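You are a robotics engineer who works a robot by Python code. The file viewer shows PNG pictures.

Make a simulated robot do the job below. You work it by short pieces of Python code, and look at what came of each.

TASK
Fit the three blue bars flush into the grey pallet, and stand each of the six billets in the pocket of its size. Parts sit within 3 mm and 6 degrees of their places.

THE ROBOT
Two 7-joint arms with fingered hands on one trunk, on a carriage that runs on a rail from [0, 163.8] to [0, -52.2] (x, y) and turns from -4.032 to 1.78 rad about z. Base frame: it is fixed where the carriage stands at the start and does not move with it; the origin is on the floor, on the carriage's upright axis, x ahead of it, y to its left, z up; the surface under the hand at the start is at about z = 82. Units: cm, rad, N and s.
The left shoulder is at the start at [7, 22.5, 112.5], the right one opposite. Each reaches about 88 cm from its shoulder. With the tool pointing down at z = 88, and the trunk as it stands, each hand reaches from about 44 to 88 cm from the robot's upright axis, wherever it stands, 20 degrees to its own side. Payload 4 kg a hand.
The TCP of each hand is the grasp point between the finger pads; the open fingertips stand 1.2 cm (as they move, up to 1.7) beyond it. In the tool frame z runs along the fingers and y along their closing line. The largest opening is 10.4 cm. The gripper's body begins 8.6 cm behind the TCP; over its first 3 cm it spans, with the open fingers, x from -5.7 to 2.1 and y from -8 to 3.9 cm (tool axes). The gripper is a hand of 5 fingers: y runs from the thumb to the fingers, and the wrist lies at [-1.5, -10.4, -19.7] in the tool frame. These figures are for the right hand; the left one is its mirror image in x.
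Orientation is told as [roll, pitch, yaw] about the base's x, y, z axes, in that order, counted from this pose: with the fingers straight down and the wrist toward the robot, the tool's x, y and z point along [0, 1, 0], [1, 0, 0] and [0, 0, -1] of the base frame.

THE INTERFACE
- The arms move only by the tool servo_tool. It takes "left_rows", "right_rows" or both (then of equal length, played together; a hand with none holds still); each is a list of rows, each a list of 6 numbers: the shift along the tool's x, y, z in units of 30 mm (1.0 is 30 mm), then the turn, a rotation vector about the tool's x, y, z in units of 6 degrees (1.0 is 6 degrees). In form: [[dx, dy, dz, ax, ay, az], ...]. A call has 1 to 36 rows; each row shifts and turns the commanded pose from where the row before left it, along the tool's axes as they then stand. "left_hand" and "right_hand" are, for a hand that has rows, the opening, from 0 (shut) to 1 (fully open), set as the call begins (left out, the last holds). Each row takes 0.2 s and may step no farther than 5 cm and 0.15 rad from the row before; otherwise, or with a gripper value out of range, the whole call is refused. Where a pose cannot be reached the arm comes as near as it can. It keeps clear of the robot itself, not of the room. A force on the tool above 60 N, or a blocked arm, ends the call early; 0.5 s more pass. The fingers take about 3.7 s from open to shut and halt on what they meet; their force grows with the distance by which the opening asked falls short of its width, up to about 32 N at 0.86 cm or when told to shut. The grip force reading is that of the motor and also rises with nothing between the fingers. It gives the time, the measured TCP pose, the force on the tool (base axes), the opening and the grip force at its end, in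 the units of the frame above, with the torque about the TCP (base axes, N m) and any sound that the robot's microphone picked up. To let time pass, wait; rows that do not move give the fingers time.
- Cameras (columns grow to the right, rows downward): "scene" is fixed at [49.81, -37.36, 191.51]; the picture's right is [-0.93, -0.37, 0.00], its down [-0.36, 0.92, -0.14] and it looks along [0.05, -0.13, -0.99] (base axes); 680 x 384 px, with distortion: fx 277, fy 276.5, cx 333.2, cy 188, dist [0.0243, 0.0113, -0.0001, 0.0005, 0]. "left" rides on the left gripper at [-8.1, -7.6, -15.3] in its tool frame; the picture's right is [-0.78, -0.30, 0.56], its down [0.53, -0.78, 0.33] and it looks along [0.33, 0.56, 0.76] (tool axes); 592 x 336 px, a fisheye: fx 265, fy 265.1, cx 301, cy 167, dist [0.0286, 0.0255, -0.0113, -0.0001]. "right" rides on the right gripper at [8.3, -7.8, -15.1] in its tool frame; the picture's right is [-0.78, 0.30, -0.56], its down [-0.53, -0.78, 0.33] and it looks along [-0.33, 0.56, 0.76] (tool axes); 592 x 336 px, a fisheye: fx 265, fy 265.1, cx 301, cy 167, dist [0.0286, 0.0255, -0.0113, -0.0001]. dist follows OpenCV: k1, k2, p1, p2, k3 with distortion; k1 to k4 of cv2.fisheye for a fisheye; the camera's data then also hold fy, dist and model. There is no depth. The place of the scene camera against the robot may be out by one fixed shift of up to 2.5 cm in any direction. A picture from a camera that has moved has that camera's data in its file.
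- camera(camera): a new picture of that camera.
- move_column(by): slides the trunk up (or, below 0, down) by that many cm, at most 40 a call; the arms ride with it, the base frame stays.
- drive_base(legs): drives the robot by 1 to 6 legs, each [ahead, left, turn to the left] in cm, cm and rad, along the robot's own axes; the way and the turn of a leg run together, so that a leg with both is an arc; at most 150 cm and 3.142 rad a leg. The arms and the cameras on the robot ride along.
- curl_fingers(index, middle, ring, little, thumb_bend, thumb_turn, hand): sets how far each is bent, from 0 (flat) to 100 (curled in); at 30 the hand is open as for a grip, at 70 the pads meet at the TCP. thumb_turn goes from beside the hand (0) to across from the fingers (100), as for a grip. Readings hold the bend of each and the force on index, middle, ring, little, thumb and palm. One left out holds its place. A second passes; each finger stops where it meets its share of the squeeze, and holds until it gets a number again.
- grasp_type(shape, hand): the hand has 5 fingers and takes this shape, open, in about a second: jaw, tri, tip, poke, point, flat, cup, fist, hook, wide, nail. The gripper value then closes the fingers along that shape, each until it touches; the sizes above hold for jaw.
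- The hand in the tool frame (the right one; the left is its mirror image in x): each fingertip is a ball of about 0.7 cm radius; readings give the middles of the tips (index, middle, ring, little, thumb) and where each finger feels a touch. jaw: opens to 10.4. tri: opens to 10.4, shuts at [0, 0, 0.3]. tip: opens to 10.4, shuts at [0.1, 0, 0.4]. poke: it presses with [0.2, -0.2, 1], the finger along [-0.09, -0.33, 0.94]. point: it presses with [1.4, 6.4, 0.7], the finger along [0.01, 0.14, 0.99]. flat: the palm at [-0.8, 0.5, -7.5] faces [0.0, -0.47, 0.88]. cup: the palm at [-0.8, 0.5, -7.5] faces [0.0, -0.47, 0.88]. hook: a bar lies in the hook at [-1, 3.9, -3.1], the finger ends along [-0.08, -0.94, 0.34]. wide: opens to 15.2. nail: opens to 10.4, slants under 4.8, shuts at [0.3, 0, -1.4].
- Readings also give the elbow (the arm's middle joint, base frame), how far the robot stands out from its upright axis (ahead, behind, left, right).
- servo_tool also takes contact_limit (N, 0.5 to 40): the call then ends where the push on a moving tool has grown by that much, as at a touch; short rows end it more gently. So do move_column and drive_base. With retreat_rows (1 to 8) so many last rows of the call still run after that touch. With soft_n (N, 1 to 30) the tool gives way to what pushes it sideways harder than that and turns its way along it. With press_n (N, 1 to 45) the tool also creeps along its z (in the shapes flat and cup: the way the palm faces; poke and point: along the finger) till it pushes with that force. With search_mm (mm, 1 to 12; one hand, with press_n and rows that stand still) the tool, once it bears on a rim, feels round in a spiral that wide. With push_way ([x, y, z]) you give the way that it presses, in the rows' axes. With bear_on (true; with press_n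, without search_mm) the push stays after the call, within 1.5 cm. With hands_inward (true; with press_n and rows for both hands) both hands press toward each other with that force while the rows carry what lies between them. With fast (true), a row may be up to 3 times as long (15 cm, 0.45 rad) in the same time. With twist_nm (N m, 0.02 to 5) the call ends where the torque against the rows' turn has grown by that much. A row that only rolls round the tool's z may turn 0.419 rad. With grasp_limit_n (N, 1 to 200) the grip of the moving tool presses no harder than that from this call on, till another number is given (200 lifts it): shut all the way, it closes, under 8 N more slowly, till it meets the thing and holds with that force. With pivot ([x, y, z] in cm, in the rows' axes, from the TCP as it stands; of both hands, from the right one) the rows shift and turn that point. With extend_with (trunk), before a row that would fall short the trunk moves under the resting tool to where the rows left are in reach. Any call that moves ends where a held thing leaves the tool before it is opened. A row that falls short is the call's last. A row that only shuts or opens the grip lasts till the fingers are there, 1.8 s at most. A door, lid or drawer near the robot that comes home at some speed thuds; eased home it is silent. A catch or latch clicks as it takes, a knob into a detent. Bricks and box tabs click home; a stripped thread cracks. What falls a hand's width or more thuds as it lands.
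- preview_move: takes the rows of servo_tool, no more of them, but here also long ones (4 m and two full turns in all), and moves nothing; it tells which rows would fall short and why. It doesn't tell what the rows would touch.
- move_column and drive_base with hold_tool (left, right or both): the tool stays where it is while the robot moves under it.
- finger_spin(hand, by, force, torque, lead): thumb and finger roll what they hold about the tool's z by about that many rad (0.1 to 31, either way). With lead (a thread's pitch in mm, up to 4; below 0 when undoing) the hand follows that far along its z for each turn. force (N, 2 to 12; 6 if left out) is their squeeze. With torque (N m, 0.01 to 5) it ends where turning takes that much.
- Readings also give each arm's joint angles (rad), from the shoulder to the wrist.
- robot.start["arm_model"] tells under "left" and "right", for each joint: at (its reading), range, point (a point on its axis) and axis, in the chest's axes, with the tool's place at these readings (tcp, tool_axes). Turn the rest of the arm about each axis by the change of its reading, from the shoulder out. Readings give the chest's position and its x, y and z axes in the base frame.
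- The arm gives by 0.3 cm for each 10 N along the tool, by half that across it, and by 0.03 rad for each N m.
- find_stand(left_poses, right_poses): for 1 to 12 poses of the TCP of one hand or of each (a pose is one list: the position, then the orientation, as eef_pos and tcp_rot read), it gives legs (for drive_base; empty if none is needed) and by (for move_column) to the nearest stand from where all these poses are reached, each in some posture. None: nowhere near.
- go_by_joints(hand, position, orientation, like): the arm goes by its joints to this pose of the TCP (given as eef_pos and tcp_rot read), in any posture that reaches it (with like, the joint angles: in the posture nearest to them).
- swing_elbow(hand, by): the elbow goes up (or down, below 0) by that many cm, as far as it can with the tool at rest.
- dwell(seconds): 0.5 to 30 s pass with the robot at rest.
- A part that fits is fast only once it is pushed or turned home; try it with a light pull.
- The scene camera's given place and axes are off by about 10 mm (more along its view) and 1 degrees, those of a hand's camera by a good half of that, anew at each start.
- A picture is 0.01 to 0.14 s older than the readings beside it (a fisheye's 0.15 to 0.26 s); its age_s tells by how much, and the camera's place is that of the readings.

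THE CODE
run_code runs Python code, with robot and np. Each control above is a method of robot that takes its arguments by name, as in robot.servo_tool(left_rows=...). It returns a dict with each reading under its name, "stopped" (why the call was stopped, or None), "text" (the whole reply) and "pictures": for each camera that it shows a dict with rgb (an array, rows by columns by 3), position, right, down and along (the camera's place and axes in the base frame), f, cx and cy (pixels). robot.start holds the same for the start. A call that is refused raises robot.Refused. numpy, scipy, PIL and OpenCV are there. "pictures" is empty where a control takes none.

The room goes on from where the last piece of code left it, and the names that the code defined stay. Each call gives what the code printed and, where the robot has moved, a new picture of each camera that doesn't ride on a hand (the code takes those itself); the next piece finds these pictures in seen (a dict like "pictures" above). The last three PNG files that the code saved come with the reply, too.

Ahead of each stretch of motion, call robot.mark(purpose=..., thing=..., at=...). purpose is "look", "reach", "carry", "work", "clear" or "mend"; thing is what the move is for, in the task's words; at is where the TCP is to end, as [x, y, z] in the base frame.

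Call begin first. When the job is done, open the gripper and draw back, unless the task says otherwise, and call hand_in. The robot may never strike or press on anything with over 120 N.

Request:
begin()

```text
The code runs in /workdir/runs/start0.
time_s: 0.0
left_eef_pos: [62.03, -8.04, 114.77]
left_tcp_rot: [0.0, 0.0, 0.0]
left_contact_force: [0.2, 0.5, -0.6]
left_ft_torque: [0.01, 0.02, 0.0]
left_opening: 10.37
left_grasp_force: 0.0
left_shape: jaw
left_bend: [30.0, 30.0, 30.0, 30.0, 30.0, 97.0]
left_finger forces: [0.0, 0.0, 0.0, 0.0, 0.0, 0.0]
left_fingertips: [[-0.59, 5.78, 0.3], [1.03, 5.89, 0.34], [2.89, 5.97, -0.03], [4.28, 5.67, -1.86], [0.05, -5.95, 0.19]]
left_joint angles: [1.95, 0.021, -1.438, 1.15, -1.866, 1.576, -2.032]
left_elbow: [38.42, 21.23, 125.36]
right_eef_pos: [34.54, -50.08, 110.7]
right_tcp_rot: [-0.001, -0.001, 0.0]
right_contact_force: [-0.1, 0.4, 0.1]
right_ft_torque: [0.03, 0.0, 0.03]
right_opening: 10.38
right_grasp_force: 0.0
right_shape: jaw
right_bend: [30.0, 30.0, 30.0, 30.0, 30.0, 97.0]
right_finger forces: [0.1, 0.1, 0.1, 0.0, 0.1, 0.1]
right_fingertips: [[0.58, 5.75, 0.31], [-1.12, 5.85, 0.37], [-2.79, 5.91, 0.01], [-4.29, 5.77, -1.93], [-0.03, -5.92, 0.18]]
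right_joint angles: [-0.07, 1.25, 1.044, 2.03, 1.478, -1.944, 0.19]
right_elbow: [7.46, -55.13, 103.38]
trunk travel left (down, up): [-62.0, 32.0]
robot x, y, heading: [0.04, -0.24, 0.001]
stands out: [69.6, 22.8, 185.8, 74.2]
chest position: [0.01, 0.1, 112.55]
chest axes: [[1.0, 0.0, 0.0], [0.0, 1.0, 0.0], [0.0, 0.0, 1.0]]
at 0 s; pictures: scene
```

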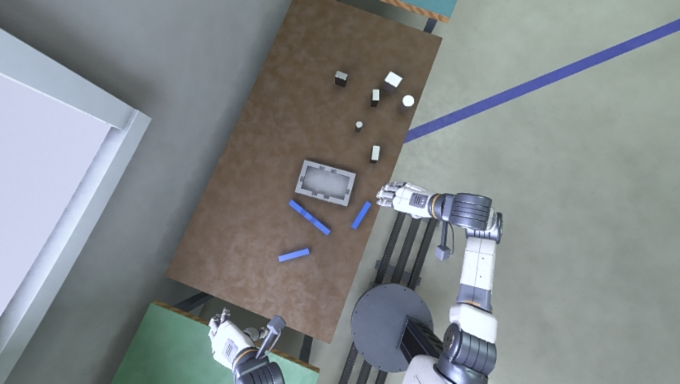

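```python
import cv2, json
from PIL import Image
print(robot.start.keys())
p=robot.start['pictures']['scene']
print({k:v for k,v in p.items() if k!='rgb'})
im=p['rgb']
Image.fromarray(im[40:290,250:450]).resize((1000,1250),Image.LANCZOS).save('s0.png')
for c in ['left','right']:
    r=robot.camera(camera=c)
    q=r['pictures'][c]
    print({k:v for k,v in q.items() if k!='rgb'})
    Image.fromarray(q['rgb']).resize((1184,672),Image.LANCZOS).save(c+'.png')
print(robot.start['arm_model'])
print(robot.start['text'])
```

```text
dict_keys(['stopped', 'text', 'time_s', 'left_eef_pos', 'left_tcp_rot', 'left_contact_force', 'left_ft_torque', 'left_opening', 'left_grasp_force', 'left_shape', 'left_bend', 'left_finger forces', 'left_fingertips', 'left_joint angles', 'left_elbow', 'right_eef_pos', 'right_tcp_rot', 'right_contact_force', 'right_ft_torque', 'right_opening', 'right_grasp_force', 'right_shape', 'right_bend', 'right_finger forces', 'right_fingertips', 'right_joint angles', 'right_elbow', 'trunk travel left (down, up)', 'robot x, y, heading', 'stands out', 'chest position', 'chest axes', 'pictures', 'arm_model'])
{'position': array([ 49.81, -37.36, 191.51]), 'right': array([-0.9305, -0.3662,  0.    ]), 'down': array([-0.3626,  0.9214, -0.1398]), 'along': array([ 0.0512, -0.1301, -0.9902]), 'f': 277.0, 'cx': 333.2, 'cy': 188.0, 'fy': 276.5, 'dist': array([ 0.0243,  0.0113, -0.0001,  0.0005,  0.    ]), 'model': 'radial', 'age_s': 0.089}
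{'position': array([ 54.21, -16.18, 130.17]), 'right': array([-0.2955, -0.7754, -0.5579]), 'down': array([-0.7769,  0.5349, -0.332 ]), 'along': array([ 0.5559,  0.3354, -0.7606]), 'f': 265.0, 'cx': 301.0, 'cy': 167.0, 'fy': 265.1, 'dist': array([ 0.0286,  0.0255, -0.0113, -0.0001]), 'model': 'fisheye', 'age_s': 0.221}
{'position': array([ 26.82, -41.7 , 125.91]), 'right': array([ 0.2976, -0.7762,  0.5557]), 'down': array([-0.777 , -0.5351, -0.3313]), 'along': array([ 0.5545, -0.3333, -0.7625]), 'f': 265.0, 'cx': 301.0, 'cy': 167.0, 'fy': 265.1, 'dist': array([ 0.0286,  0.0255, -0.0113, -0.0001]), 'model': 'fisheye', 'age_s': 0.175}
{'left': {'at': [1.95006, 0.02129, -1.43728, 1.14947, -1.86558, 1.57533, -2.03191], 'range': [[-1.15192, 2.96706], [-0.40143, 2.56563], [-2.56563, 2.56563], [0.03491, 2.51327], [-2.86234, 2.86234], [-2.00713, 2.00713], [-3.00197, 3.00197]], 'point': [[7.0, 15.5, 0.0], [7.0, 22.5, 0.0], [16.47, 22.72, 3.78], [38.52, 21.24, 12.85], [43.85, 12.92, 16.19], [51.53, -6.56, 22.1], [54.84, -6.56, 17.7]], 'axis': [[0.0, -1.0, 0.0], [-0.3702, 0.0, 0.929], [-0.9288, -0.0213, -0.3701], [0.3695, -0.1331, -0.9196], [-0.3528, 0.8955, -0.2713], [0.7152, 0.4451, 0.5389], [-0.6018, -0.0001, 0.7987]], 'slides': [False, False, False, False, False, False, False], 'tcp': [61.97, -8.06, 2.37], 'tool_axes': [[-0.0001, 1.0, 0.0], [1.0, 0.0001, -0.0001], [-0.0001, 0.0, -1.0]]}, 'right': {'at': [-0.06929, 1.24913, 1.04318, 2.03017, 1.47847, -1.94412, 0.19007], 'range': [[-1.15192, 2.96706], [-0.40143, 2.56563], [-2.56563, 2.56563], [0.03491, 2.51327], [-2.86234, 2.86234], [-2.00713, 2.00713], [-3.00197, 3.00197]], 'point': [[7.0, -15.5, 0.0], [7.0, -22.5, 0.0], [6.77, -32.18, -3.22], [7.37, -55.3, -9.16], [13.06, -55.45, -0.41], [24.17, -51.62, 17.9], [27.48, -51.62, 13.51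]], 'axis': [[0.0, -1.0, 0.0], [-0.9976, 0.0, 0.0691], [-0.0219, -0.9487, -0.3154], [-0.8289, -0.1592, 0.5363], [0.5107, 0.1759, 0.8416], [0.1509, -0.982, 0.1137], [0.6018, 0.0, -0.7987]], 'slides': [False, False, False, False, False, False, False], 'tcp': [34.62, -50.12, -1.82], 'tool_axes': [[0.0, 1.0, 0.0], [1.0, 0.0, 0.0], [0.0, 0.0, -1.0]]}}
time_s: 0.0
left_eef_pos: [62.03, -8.04, 114.77]
left_tcp_rot: [0.0, 0.0, 0.0]
left_contact_force: [0.2, 0.5, -0.6]
left_ft_torque: [0.01, 0.02, 0.0]
left_opening: 10.37
left_grasp_force: 0.0
left_shape: jaw
left_bend: [30.0, 30.0, 30.0, 30.0, 30.0, 97.0]
left_finger forces: [0.0, 0.0, 0.0, 0.0, 0.0, 0.0]
left_fingertips: [[-0.59, 5.78, 0.3], [1.03, 5.89, 0.34], [2.89, 5.97, -0.03], [4.28, 5.67, -1.86], [0.05, -5.95, 0.19]]
left_joint angles: [1.95, 0.021, -1.438, 1.15, -1.866, 1.576, -2.032]
left_elbow: [38.42, 21.23, 125.36]
right_eef_pos: [34.54, -50.08, 110.7]
right_tcp_rot: [-0.001, -0.001, 0.0]
right_contact_force: [-0.1, 0.4, 0.1]
right_ft_torque: [0.03, 0.0, 0.03]
right_opening: 10.38
right_grasp_force: 0.0
right_shape: jaw
right_bend: [30.0, 30.0, 30.0, 30.0, 30.0, 97.0]
right_finger forces: [0.1, 0.1, 0.1, 0.0, 0.1, 0.1]
right_fingertips: [[0.58, 5.75, 0.31], [-1.12, 5.85, 0.37], [-2.79, 5.91, 0.01], [-4.29, 5.77, -1.93], [-0.03, -5.92, 0.18]]
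right_joint angles: [-0.07, 1.25, 1.044, 2.03, 1.478, -1.944, 0.19]
right_elbow: [7.46, -55.13, 103.38]
trunk travel left (down, up): [-62.0, 32.0]
robot x, y, heading: [0.04, -0.24, 0.001]
stands out: [69.6, 22.8, 185.8, 74.2]
chest position: [0.01, 0.1, 112.55]
chest axes: [[1.0, 0.0, 0.0], [0.0, 1.0, 0.0], [0.0, 0.0, 1.0]]
at 0 s; pictures: s0.png, left.png, right.png
```

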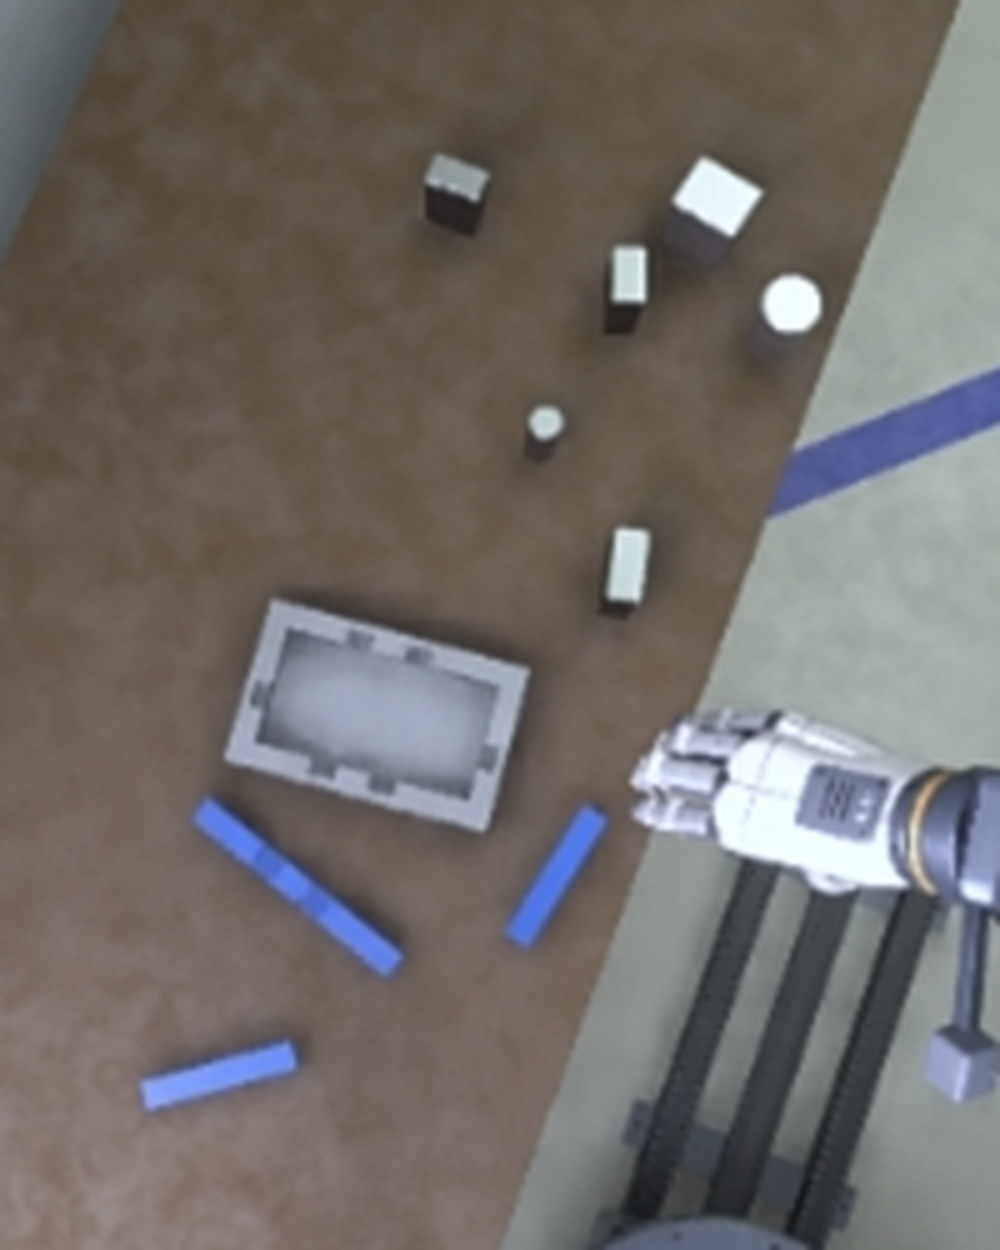

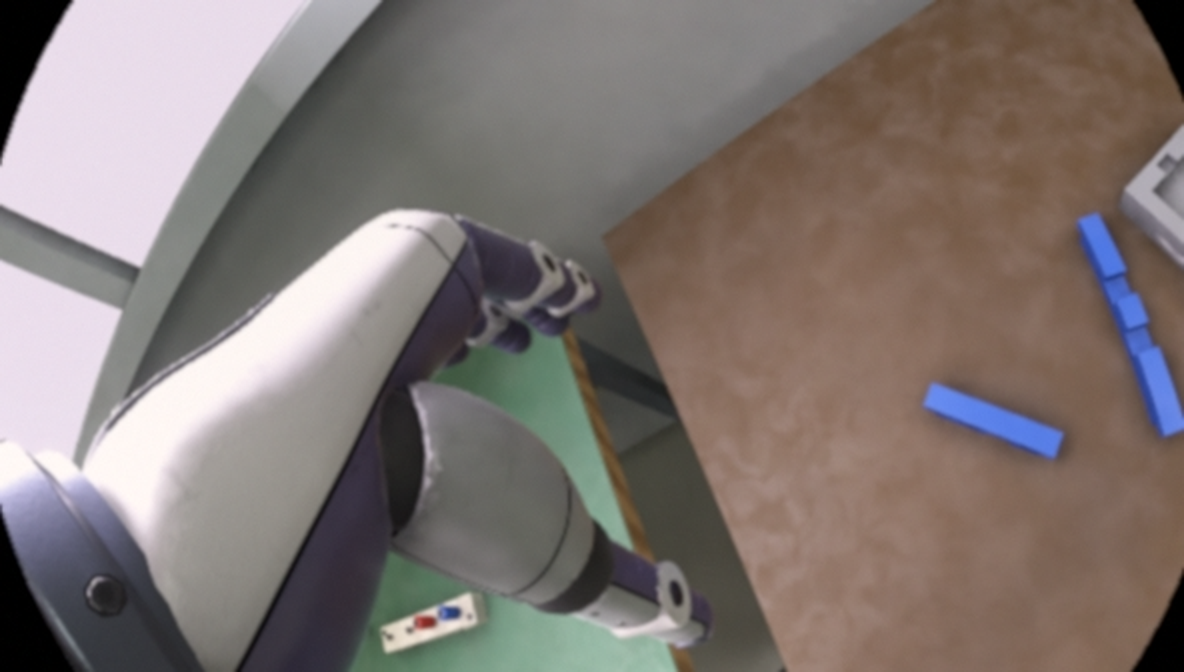

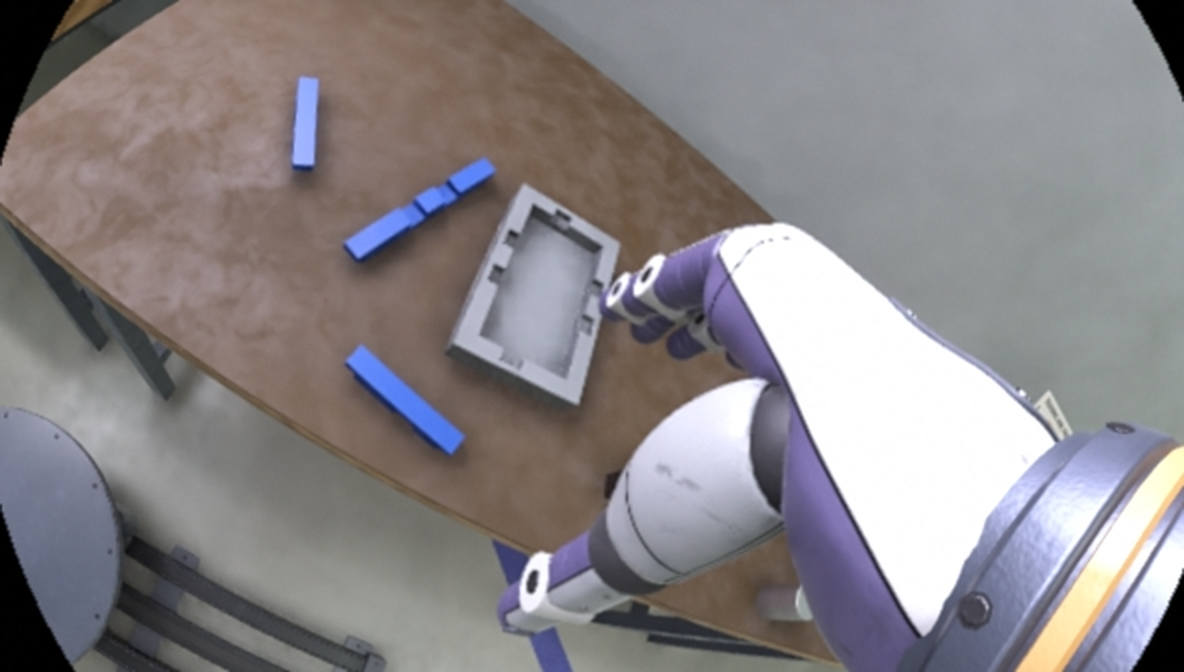

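```python
lib = r'''
import numpy as np, cv2
from PIL import Image, ImageDraw
from scipy.spatial.transform import Rotation as Rot
def camR(p):
    M=np.array([p['right'],p['down'],p['along']],float)
    U,S,Vt=np.linalg.svd(M); return U@Vt
def proj(p,P):
    P=np.atleast_2d(np.array(P,float)); X=(P-np.array(p['position']))@camR(p).T
    x=X[:,0]/X[:,2]; y=X[:,1]/X[:,2]; d=p['dist']
    if p['model']=='fisheye':
        rr=np.hypot(X[:,0],X[:,1]); th=np.arctan2(rr,X[:,2])
        td=th*(1+d[0]*th**2+d[1]*th**4+d[2]*th**6+d[3]*th**8)
        xd=td*X[:,0]/np.maximum(rr,1e-9); yd=td*X[:,1]/np.maximum(rr,1e-9)
    else:
        r2=x*x+y*y; k=1+d[0]*r2+d[1]*r2**2+d[4]*r2**3
        xd=x*k+2*d[2]*x*y+d[3]*(r2+2*x*x); yd=y*k+d[2]*(r2+2*y*y)+2*d[3]*x*y
    return np.stack([p['f']*xd+p['cx'],p['fy']*yd+p['cy']],1)
def rays(p,uv):
    uv=np.atleast_2d(np.array(uv,float)); d=p['dist']
    xd=(uv[:,0]-p['cx'])/p['f']; yd=(uv[:,1]-p['cy'])/p['fy']
    if p['model']=='fisheye':
        td=np.hypot(xd,yd); th=td.copy()
        for i in range(30):
            th=td/(1+d[0]*th**2+d[1]*th**4+d[2]*th**6+d[3]*th**8)
        s=np.sin(th)/np.maximum(td,1e-9); X=np.stack([xd*s,yd*s,np.cos(th)],1)
    else:
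        x=xd.copy();y=yd.copy()
        for i in range(30):
            r2=x*x+y*y; k=1+d[0]*r2+d[1]*r2**2+d[4]*r2**3
            x,y=(xd-(2*d[2]*x*y+d[3]*(r2+2*x*x)))/k,(yd-(d[2]*(r2+2*y*y)+2*d[3]*x*y))/k
        X=np.stack([x,y,np.ones_like(x)],1); X/=np.linalg.norm(X,axis=1)[:,None]
    return X@camR(p)
def onz(p,uv,z):
    D=rays(p,uv); o=np.array(p['position']); t=(z-o[2])/D[:,2]; return o+D*t[:,None]
def tri(obs):
    A=np.zeros((3,3));b=np.zeros(3)
    for p,uv in obs:
        d=rays(p,uv)[0]; M=np.eye(3)-np.outer(d,d); A+=M; b+=M@np.array(p['position'])
    P=np.linalg.solve(A,b)
    return P,[np.round(proj(p,P)[0]-np.array(uv),2) for p,uv in obs]
def crop(p,u0,v0,u1,v1,s,name,segs=None,grid=10,gain=1.0,gamma=1.0):
    im=p['rgb'][v0:v1,u0:u1].astype(np.float32)
    im=cv2.resize(im,None,fx=s,fy=s,interpolation=cv2.INTER_CUBIC)
    im=255*np.clip(im*gain/255,0,1)**gamma
    I=Image.fromarray(im.astype(np.uint8)); D=ImageDraw.Draw(I)
    f=lambda u,v:((u-u0+.5)*s-.5,(v-v0+.5)*s-.5)
    if grid:
        for u in range((u0//grid+1)*grid,u1,grid):
            x,_=f(u,0); D.line([(x,0),(x,8)],fill=(255,255,0)); D.text((x+2,8),str(u),fill=(255,255,0))
        for v in range((v0//grid+1)*grid,v1,grid):
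            _,y=f(0,v); D.line([(0,y),(8,y)],fill=(255,255,0)); D.text((10,y-5),str(v),fill=(255,255,0))
    if segs is not None:
        for a,b in segs:
            q=proj(p,np.linspace(a,b,8)); D.line([f(*w) for w in q],fill=(255,0,0))
    if name: I.save(name)
    return I
def ortho(p,x0,x1,y0,y1,z,ppc,name=None,segs=None,step=2,gain=1.0,gamma=1.0):
    # up = +x, left = +y
    xs=x1-(np.arange(int((x1-x0)*ppc)))/ppc; ys=y1-(np.arange(int((y1-y0)*ppc)))/ppc
    Y,X=np.meshgrid(ys,xs); P=np.stack([X.ravel(),Y.ravel(),np.full(X.size,z)],1)
    q=proj(p,P).astype(np.float32)
    im=cv2.remap(p['rgb'].astype(np.float32),q[:,0].reshape(X.shape),q[:,1].reshape(X.shape),cv2.INTER_CUBIC)
    im=255*np.clip(im*gain/255,0,1)**gamma
    I=Image.fromarray(im.astype(np.uint8)); D=ImageDraw.Draw(I)
    f=lambda x,y:((y1-y)*ppc,(x1-x)*ppc)
    for x in range(int(np.ceil(x0)),int(x1)+1):
        if x%step==0:
            _,v=f(x,0); D.line([(0,v),(8,v)],fill=(255,255,0)); D.text((10,v-5),str(x),fill=(255,255,0))
    for y in range(int(np.ceil(y0)),int(y1)+1):
        if y%step==0:
            u,_=f(0,y); D.line([(u,0),(u,8)],fill=(255,255,0)); D.text((u+2,8),str(y),fill=(255,255,0))
    if segs is not None:
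        for a,b in segs:
            a=onz(p,proj(p,a),z)[0];b=onz(p,proj(p,b),z)[0]
            D.line([f(a[0],a[1]),f(b[0],b[1])],fill=(255,0,0))
    if name: I.save(name)
    return I
'''
open('lib.py','w').write(lib); exec(lib)
def snap(c,n=6):
    ps=[robot.camera(camera=c)['pictures'][c] for i in range(n)]
    p=dict(ps[-1]); A=np.array([q['rgb'] for q in ps],np.float32)
    p['rgb']=A.mean(0); p['sd']=A.std(0).mean(); return p
S0=snap('scene');L0=snap('left');R0=snap('right')
print(S0['sd'],L0['sd'],R0['sd'], robot.camera(camera='scene').get('time_s'))
crop(R0,210,80,320,215,9,'a.png')
crop(S0,280,150,380,240,11,'b.png')
crop(S0,325,60,425,170,10,'c.png')
```

```text
0.66086024 2.8014693 3.4849343 None
at 0 s; pictures: a.png, b.png, c.png
```

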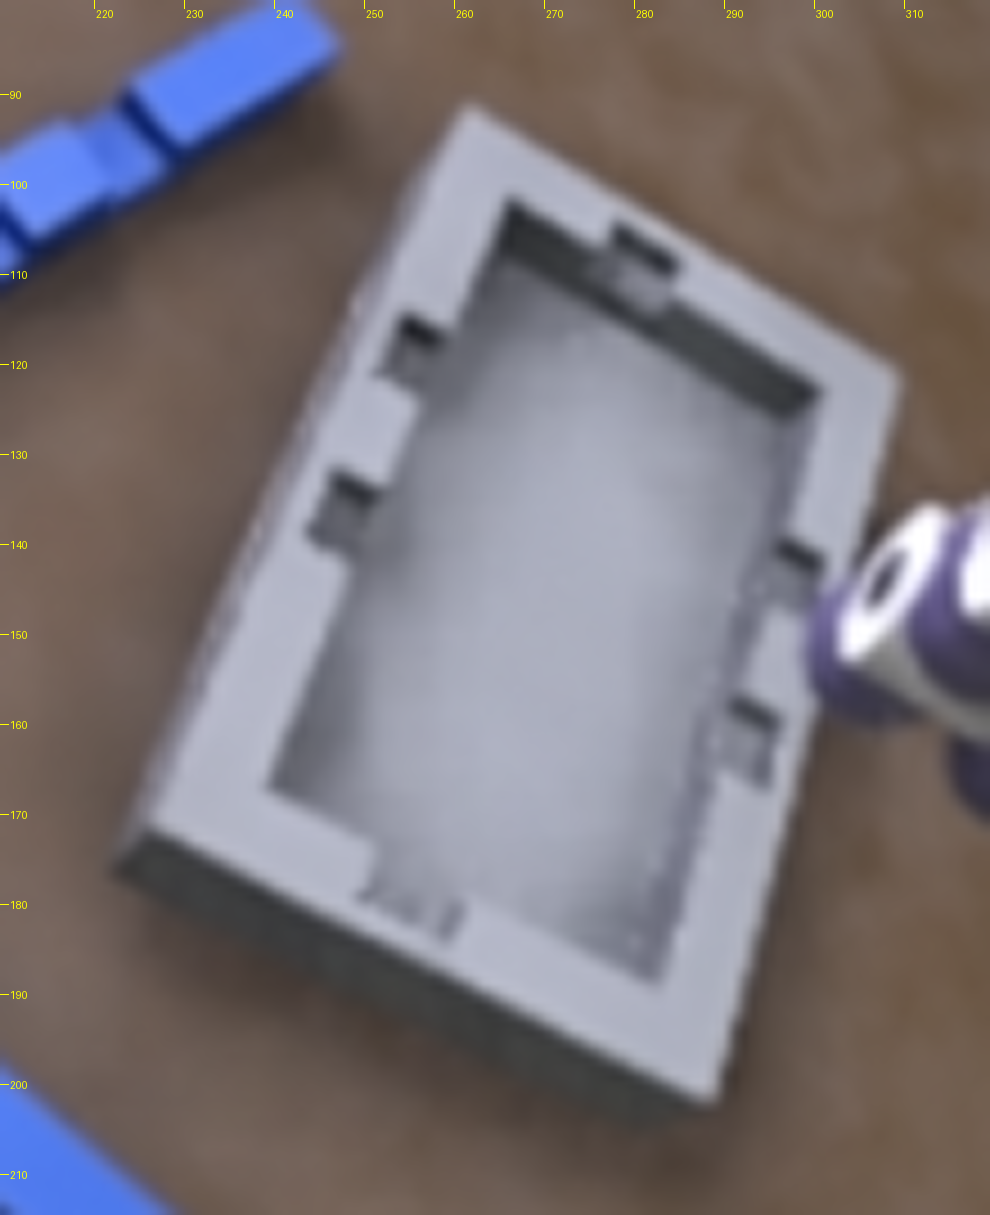

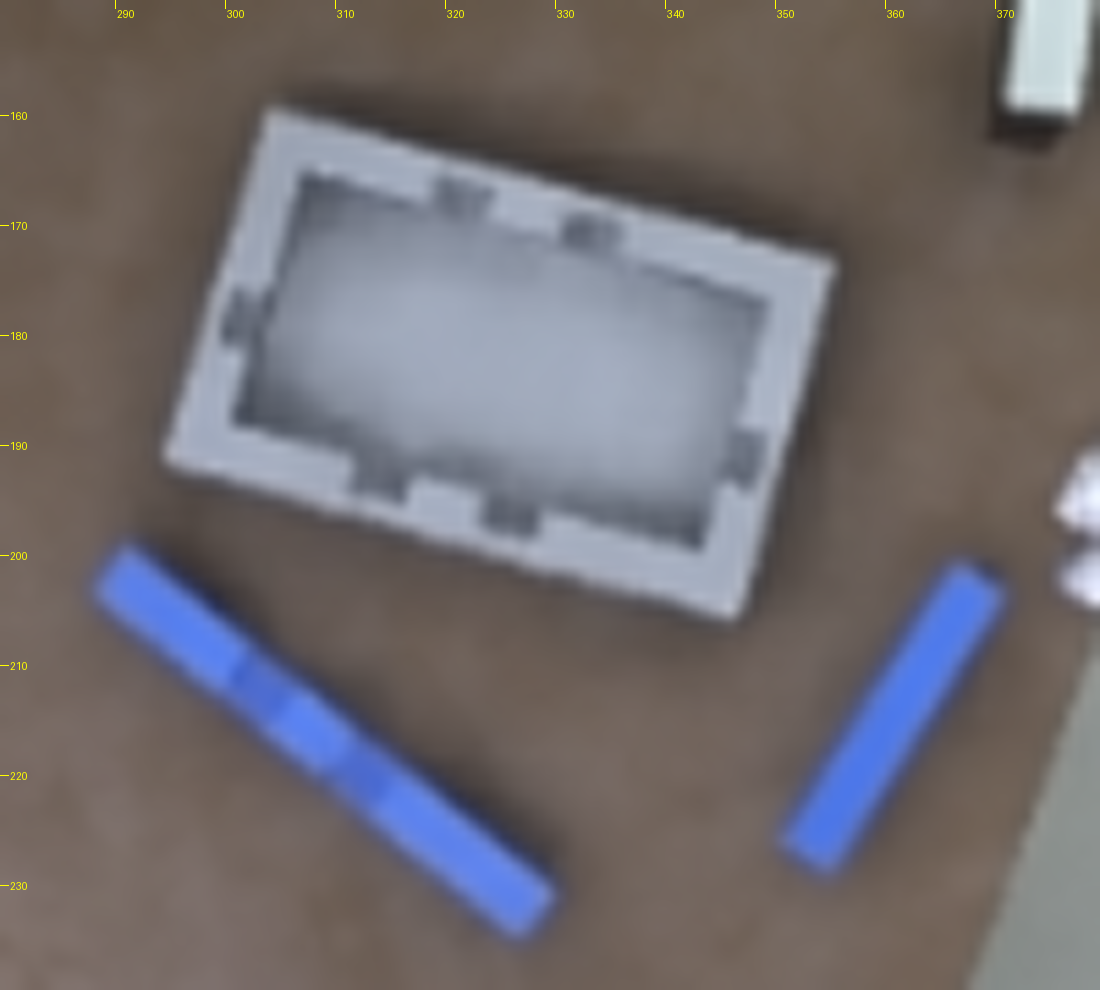

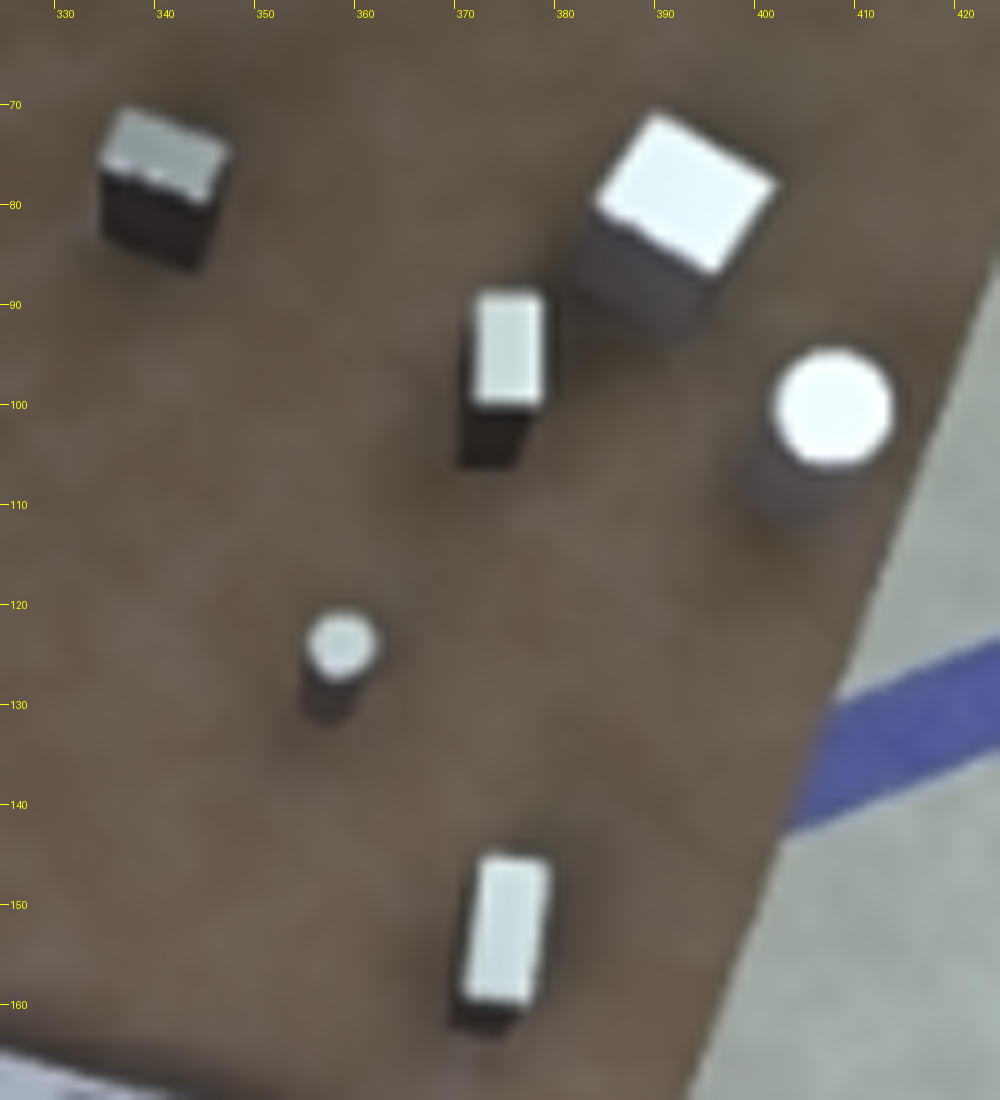

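```python
S0=snap('scene',16);L0=snap('left',16);R0=snap('right',16)
crop(R0,135,30,255,140,9,'a.png')
crop(L0,450,50,592,240,7,'b.png')
I1=crop(R0,165,165,240,235,9,None); I2=crop(S0,270,235,320,275,12,None)
I=Image.new('RGB',(I1.width+I2.width,I1.height)); I.paste(I1,(0,0)); I.paste(I2,(I1.width,0)); I.save('c.png')
```

```text
at 0 s; pictures: a.png, b.png, c.png
```

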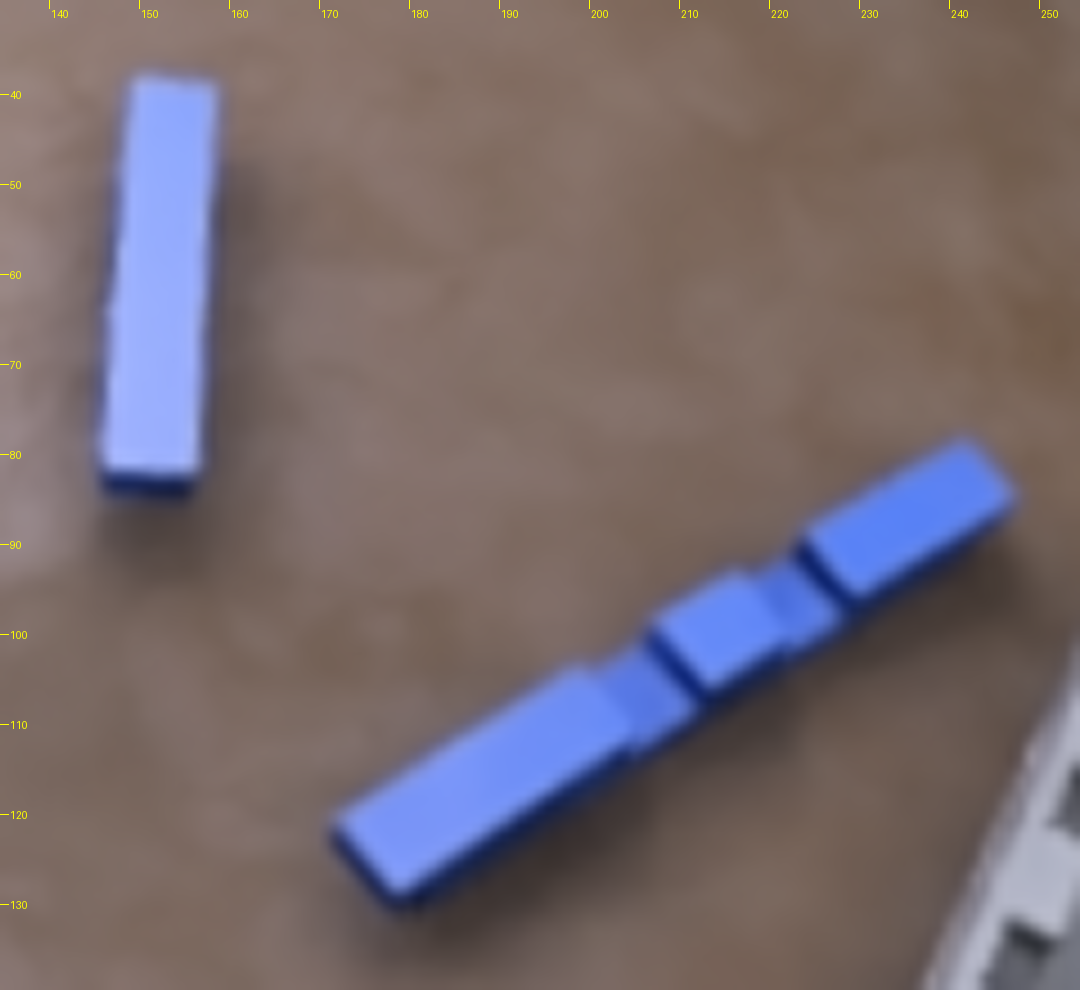

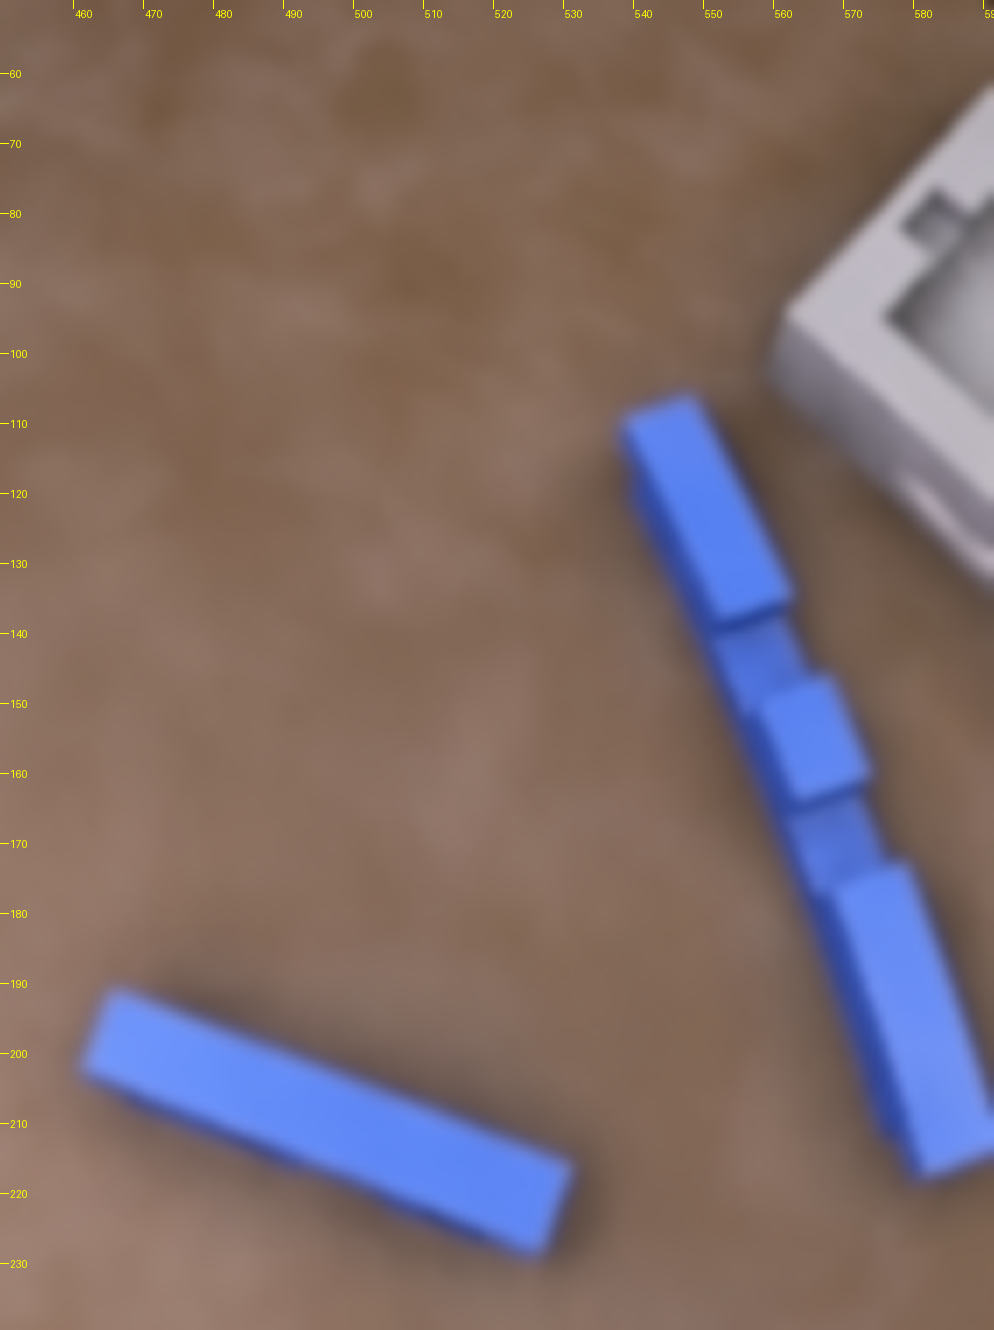

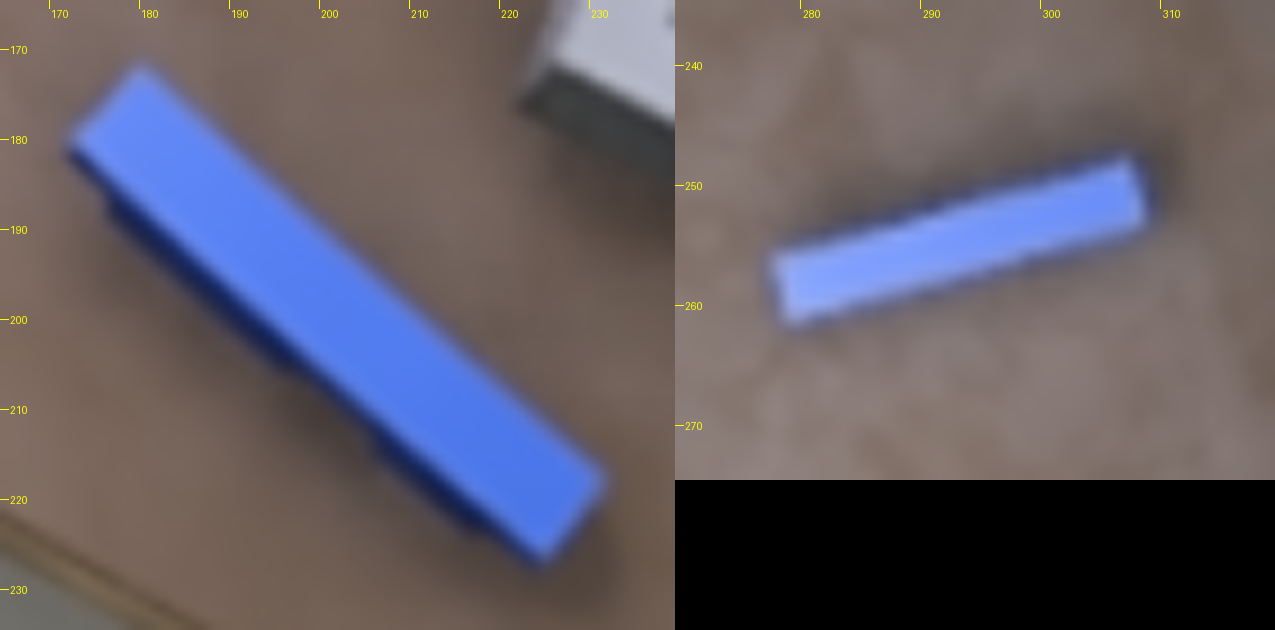

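```python
def px(u0,v0,s): return lambda x,y:(u0+(x+.5)/s-.5,v0+(y+.5)/s-.5)
sb=px(280,150,11); ra=px(210,80,9); rb=px(135,30,9); lb=px(450,50,7); rc=px(165,165,9); sc=lambda x,y:px(270,235,12)(x-675,y)
pts={
'pA':{'S':sb(267,103),'R':ra(903,374)},
'pB':{'S':sb(838,260),'R':ra(716,1106)},
'pC':{'S':sb(738,623),'R':ra(146,824)},
'pD':{'S':sb(161,463),'R':ra(468,99),'L':lb(783,314)},
'iA':{'S':sb(301,172),'R':ra(826,390)},
'iB':{'S':sb(769,299),'R':ra(661,989)},
'iC':{'S':sb(702,550),'R':ra(265,788)},
'iD':{'S':sb(231,421),'R':ra(510,195),'L':lb(882,317)},
'l1':{'S':sb(128,538),'R':rb(966,434),'L':lb(693,391)},
'l2':{'S':sb(90,590),'R':rb(966,434),'L':lb(620,417)},
'l3':{'S':sb(520,942),'R':rb(333,822),'L':lb(920,1178)},
'l4':{'S':sb(560,893),'R':rb(398,896)},
'a1':{'S':sc(771,257),'R':rb(219,82),'L':lb(111,986)},
'a2':{'S':sc(787,326),'R':rb(133,72),'L':lb(80,1070)},
'a3':{'S':sc(1150,223),'R':rb(101,470),'L':lb(540,1257)},
'a4':{'S':sc(1131,155),'R':rb(200,474),'L':lb(576,1163)},
'b1':{'S':sb(778,845),'R':rc(142,62)},
'b2':{'S':sb(830,880),'R':rc(68,140)},
'b3':{'S':sb(1008,592),'R':rc(543,563)},
'b4':{'S':sb(957,558),'R':rc(609,480)},
}
pts['l1']['R']=rb(1018,497)
C={'S':S0,'R':R0,'L':L0}
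for k,o in pts.items():
    P,e=tri([(C[c],uv) for c,uv in o.items()])
    print(k,P.round(2),e, '| LR',tri([(C[c],o[c]) for c in 'LR'])[0].round(2) if 'L' in o else '')
```

```text
pA [ 70.73 -58.34  82.92] [array([ 0.05, -0.07]), array([-0.11, -0.1 ])] | LR 
pB [ 49.2  -60.52  83.32] [array([ 0.23, -0.24]), array([-0.47, -0.49])] | LR 
pC [ 47.87 -46.95  82.97] [array([ 0.12, -0.25]), array([-0.49, -0.33])] | LR 
pD [ 67.68 -45.07  86.25] [array([ 2.99, -0.69]), array([ 4.99, -3.35]), array([-5.35,  5.16])] | LR [ 66.86 -45.27  86.66]
iA [ 68.6  -56.49  82.87] [array([ 0.15, -0.22]), array([-0.36, -0.3 ])] | LR 
iB [ 51.01 -58.33  83.18] [array([ 0.28, -0.32]), array([-0.62, -0.61])] | LR 
iC [ 50.02 -48.82  82.97] [array([ 0.02, -0.04]), array([-0.07, -0.05])] | LR 
iD [ 65.99 -47.21  86.27] [array([ 2.81, -0.41]), array([ 5.47, -3.28]), array([-5.12,  5.3 ])] | LR [ 65.19 -47.31  86.7 ]
l1 [ 67.91 -42.18  85.05] [array([ 2.96, -0.42]), array([ 5.86, -3.02]), array([-5.63,  5.45])] | LR [ 66.97 -42.3   85.63]
l2 [ 68.52 -40.13  85.04] [array([ 2.91, -0.81]), array([ 5.13, -3.13]), array([-5.47,  5.4 ])] | LR [ 67.69 -40.38  85.49]
l3 [ 50.16 -34.47  85.36] [array([ 2.73, -1.27]), array([ 4.48, -4.44]), array([-5.35,  5.23])] | LR [ 49.68 -34.94  85.4 ]
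l4 [ 50.3  -35.68  81.86] [array([ 0.01, -0.09]), array([-0.18, -0.07])] | LR 
a1 [ 64.6  -20.76  84.2 ] [array([ 3.14, -2.06]), array([ 4.2 , -2.54]), array([-7.21,  5.12])] | LR [ 63.81 -21.46  84.74]
a2 [ 63.33 -19.07  84.17] [array([ 3.16, -2.29]), array([ 3.74, -2.49]), array([-7.4 ,  4.78])] | LR [ 62.57 -19.83  84.71]
a3 [ 53.84 -26.01  84.96] [array([ 3.05, -1.65]), array([ 4.2 , -3.65]), array([-6.64,  4.64])] | LR [ 53.25 -26.58  85.18]
a4 [ 55.09 -27.71  85.13] [array([ 3.22, -1.51]), array([ 4.76, -3.82]), array([-6.83,  4.97])] | LR [ 54.45 -28.27  85.39]
b1 [ 43.69 -40.15  81.66] [array([ 0.05, -0.21]), array([-0.45, -0.21])] | LR 
b2 [ 41.53 -39.71  81.71] [array([ 0.07, -0.31]), array([-0.67, -0.3 ])] | LR 
b3 [ 39.19 -51.61  81.74] [array([ 0.08, -0.11]), array([-0.25, -0.21])] | LR 
b4 [ 41.33 -52.1   81.74] [array([ 0.08, -0.12]), array([-0.25, -0.21])] | LR
at 0 s; pictures: none, as the robot has not moved
```

```python
lib2=r'''
from scipy.optimize import least_squares
B0=np.array([[0,1,0],[1,0,0],[0,0,-1.]]).T
def Rtool(rpy): return Rot.from_euler('xyz',rpy).as_matrix()@B0
def rpy_of(R): return Rot.from_matrix(R@B0.T).as_euler('xyz')
def Ryaw(d): return Rtool([0,0,np.radians(d)])
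def corr(p,e):
    q=dict(p); M=camR(p)
    q['position']=np.array(p['position'])+M.T@e[:3]
    M2=Rot.from_rotvec(np.radians(e[3:6])).as_matrix().T@M
    q['right'],q['down'],q['along']=M2
    return q
AM=robot.start['arm_model']
def fk(q,side='right',full=False):
    m=AM[side]; R=np.eye(3); t=np.zeros(3); J=[]
    for i in range(7):
        a=np.array(m['axis'][i]);a=a/np.linalg.norm(a); c=np.array(m['point'][i])
        J.append(R@c+t)
        Ri=Rot.from_rotvec(a*(q[i]-m['at'][i])).as_matrix()
        t=t+R@(c-Ri@c); R=R@Ri
    P=R@np.array(m['tcp'])+t; Rt=R@np.array(m['tool_axes']).T
    return (P,Rt,J) if full else (P,Rt)
'''
exec(lib2)
names=list(pts)
def res(x):
    E={'S':x[:6],'R':x[6:12],'L':x[12:18]}
    Cc={c:corr(C[c],E[c]) for c in C}
    zp,zb=x[18:20]; r=[]
    for i,k in enumerate(names):
        P=[x[20+2*i],x[21+2*i],zp if k[0] in 'pi' else zb]
        for c,uv in pts[k].items(): r+=list((proj(Cc[c],P)[0]-uv)/0.4)
    r+=list(x[:3]/1.5)+list(x[3:6]/0.8)+list(x[6:9]/.4)+list(x[9:12]/.4)+list(x[12:15]/.4)+list(x[15:18]/.4)
    return np.array(r)
x0=np.r_[np.zeros(18),86,84.5,np.concatenate([onz(R0,pts[k]['R'],85)[0,:2] for k in names])]
s=least_squares(res,x0); x=s.x
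print(s.cost,x[:20].round(2)); print(np.sqrt(np.diag(np.linalg.inv(s.jac.T@s.jac)))[:24].round(2))
W={k:np.r_[x[20+2*i:22+2*i],x[18] if k[0] in 'pi' else x[19]] for i,k in enumerate(names)}
for k in W: print(k,W[k].round(2))
d=lambda a,b:round(np.linalg.norm(W[a]-W[b]),2)
for g in [('pA','pB','pC','pD'),('iA','iB','iC','iD'),('l1','l2','l3','l4'),('a1','a2','a3','a4'),('b1','b2','b3','b4')]:
    print(g,[d(g[i],g[(i+1)%4]) for i in range(4)],np.mean([W[k] for k in g],0).round(2))
ES,ER,EL=x[:6],x[6:12],x[12:18]
ortho(corr(S0,ES),30,80,-100,-10,85,14,'a.png',step=5)
crop(L0,450,180,545,240,12,'b.png',gamma=1.3)
```

```text
15.188863560557634 [ 5.400e-01  2.900e-01  2.230e+00  2.800e-01  3.300e-01  7.000e-02
  7.700e-01 -1.000e-02 -3.100e-01  2.500e-01  3.300e-01  4.000e-01
 -1.000e-01  4.600e-01  5.300e-01 -3.600e-01 -3.100e-01  3.200e-01
  8.618e+01  8.508e+01]
[1.   0.99 0.89 0.55 0.54 0.29 0.33 0.37 0.3  0.27 0.25 0.25 0.34 0.33
 0.34 0.31 0.36 0.29 0.74 0.75 0.58 0.56 0.38 0.57]
pA [ 68.8  -58.18  86.18]
pB [ 48.43 -60.3   86.18]
pC [ 47.11 -47.31  86.18]
pD [ 67.42 -45.27  86.18]
iA [ 66.73 -56.43  86.18]
iB [ 50.1  -58.21  86.18]
iC [ 49.14 -49.04  86.18]
iD [ 65.75 -47.38  86.18]
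l1 [ 67.61 -42.32  85.08]
l2 [ 68.24 -40.31  85.08]
l3 [ 50.09 -34.65  85.08]
l4 [ 49.49 -36.61  85.08]
a1 [ 64.11 -21.14  85.08]
a2 [ 62.86 -19.5   85.08]
a3 [ 53.69 -26.21  85.08]
a4 [ 54.94 -27.93  85.08]
b1 [ 43.14 -40.86  85.08]
b2 [ 41.12 -40.46  85.08]
b3 [ 38.85 -51.63  85.08]
b4 [ 40.87 -52.1   85.08]
('pA', 'pB', 'pC', 'pD') [np.float64(20.48), np.float64(13.06), np.float64(20.41), np.float64(12.98)] [ 57.94 -52.77  86.18]
('iA', 'iB', 'iC', 'iD') [np.float64(16.72), np.float64(9.22), np.float64(16.69), np.float64(9.11)] [ 57.93 -52.76  86.18]
('l1', 'l2', 'l3', 'l4') [np.float64(2.11), np.float64(19.01), np.float64(2.05), np.float64(19.0)] [ 58.86 -38.47  85.08]
('a1', 'a2', 'a3', 'a4') [np.float64(2.06), np.float64(11.36), np.float64(2.13), np.float64(11.4)] [ 58.9  -23.7   85.08]
('b1', 'b2', 'b3', 'b4') [np.float64(2.05), np.float64(11.4), np.float64(2.08), np.float64(11.47)] [ 40.99 -46.26  85.08]
at 0 s; pictures: a.png, b.png
```

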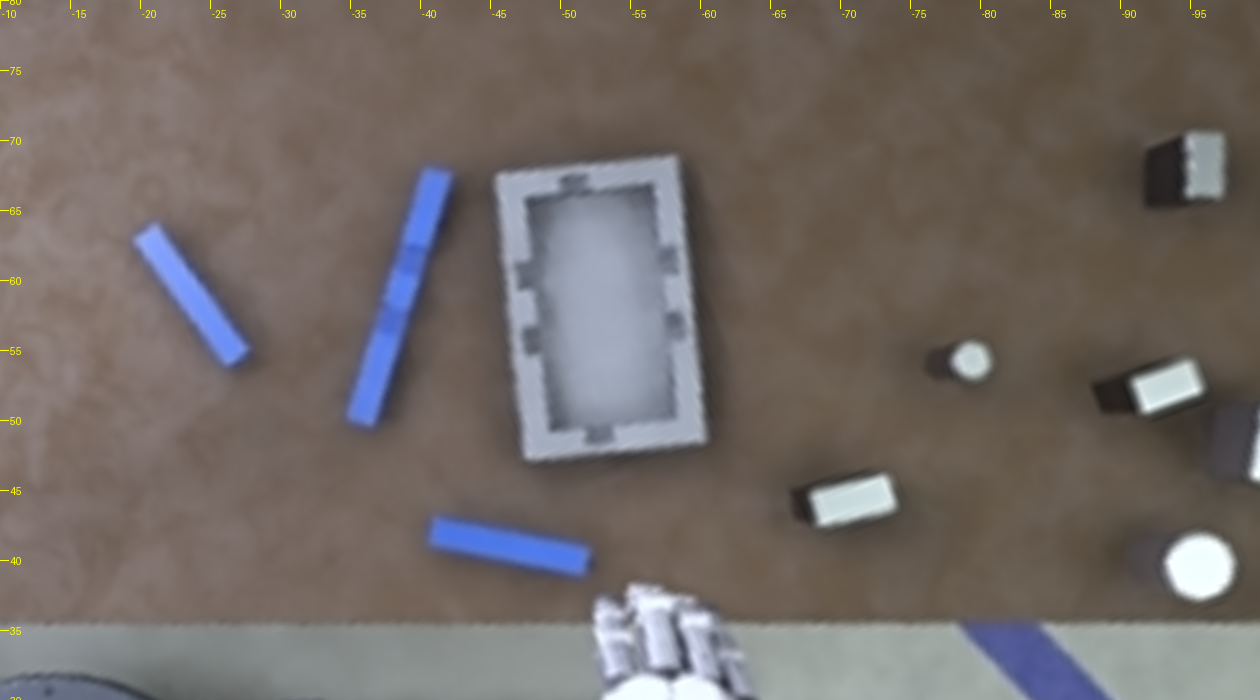

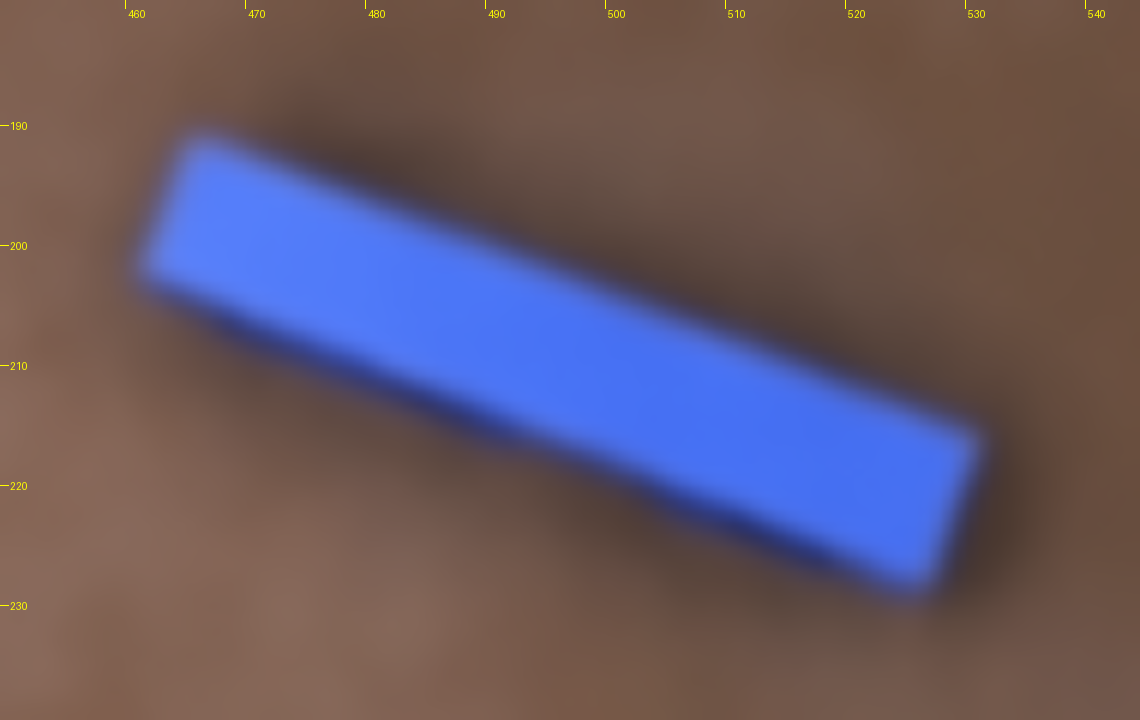

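```python
lib3=r'''
def rows_between(poses):
    rows=[]
    for (p0,R0_),(p1,R1_) in zip(poses[:-1],poses[1:]):
        d=R0_.T@(np.array(p1,float)-np.array(p0,float))/3.0
        w=np.degrees(Rot.from_matrix(R0_.T@R1_).as_rotvec())/6.0
        rows.append([float(v) for v in np.r_[d,w]])
    return rows
'''
exec(lib3)
st=robot.start
cur=(np.array(st['right_eef_pos']),Rtool(st['right_tcp_rot']))
seq=[(58.9,-38.5,95,72.6),(58.9,-38.5,84,72.6),(58.9,-38.5,90,72.6),(57.8,-51.8,90,96),(57.8,-51.8,85,96),(57.8,-51.8,92,96),
(60.5,-22.5,92,126),(60.5,-22.5,84,126),(60.5,-22.5,92,126),(61,-54.5,92,6),(61,-54.5,85,6),(61,-54.5,92,6),(41.4,-44,92,169),(41.4,-44,84,169),(41.4,-44,92,169),(56.5,-55,92,6),(56.5,-55,85,6)]
r=robot.preview_move(right_rows=rows_between([cur]+[(s[:3],Ryaw(s[3])) for s in seq]))
print(r['text']); print(r.keys())
r=robot.find_stand(right_poses=[list(s[:3])+[0,0,np.radians(s[3])] for s in seq if s[2]<86])
print(r['text'])
```

```text
right hand would fall short: row 2, 4, 5, 6, 7, 8, 9, 10 (row 2: joint 1, 5 at its end (1 is at the shoulder); short by 2.5 cm and 0.0 rad; another posture of the arm reaches the last pose; with extend_with the robot looks for a place from which the rows are in reach)
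right fingertips at the last pose, as now bent (base frame): [[62.3, -53.8, 84.6], [62.5, -55.5, 84.5], [62.7, -57.2, 84.9], [62.7, -58.7, 86.8], [50.7, -55.6, 84.8]]
dict_keys(['stopped', 'text', 'right hand would fall short', 'right fingertips at the last pose, as now bent (base frame)', 'pictures'])
legs: [[0.0, -15.01, 0.0], [0.0, 0.0, 0.524]]
by: 0.0
at 0 s; pictures: scene
```

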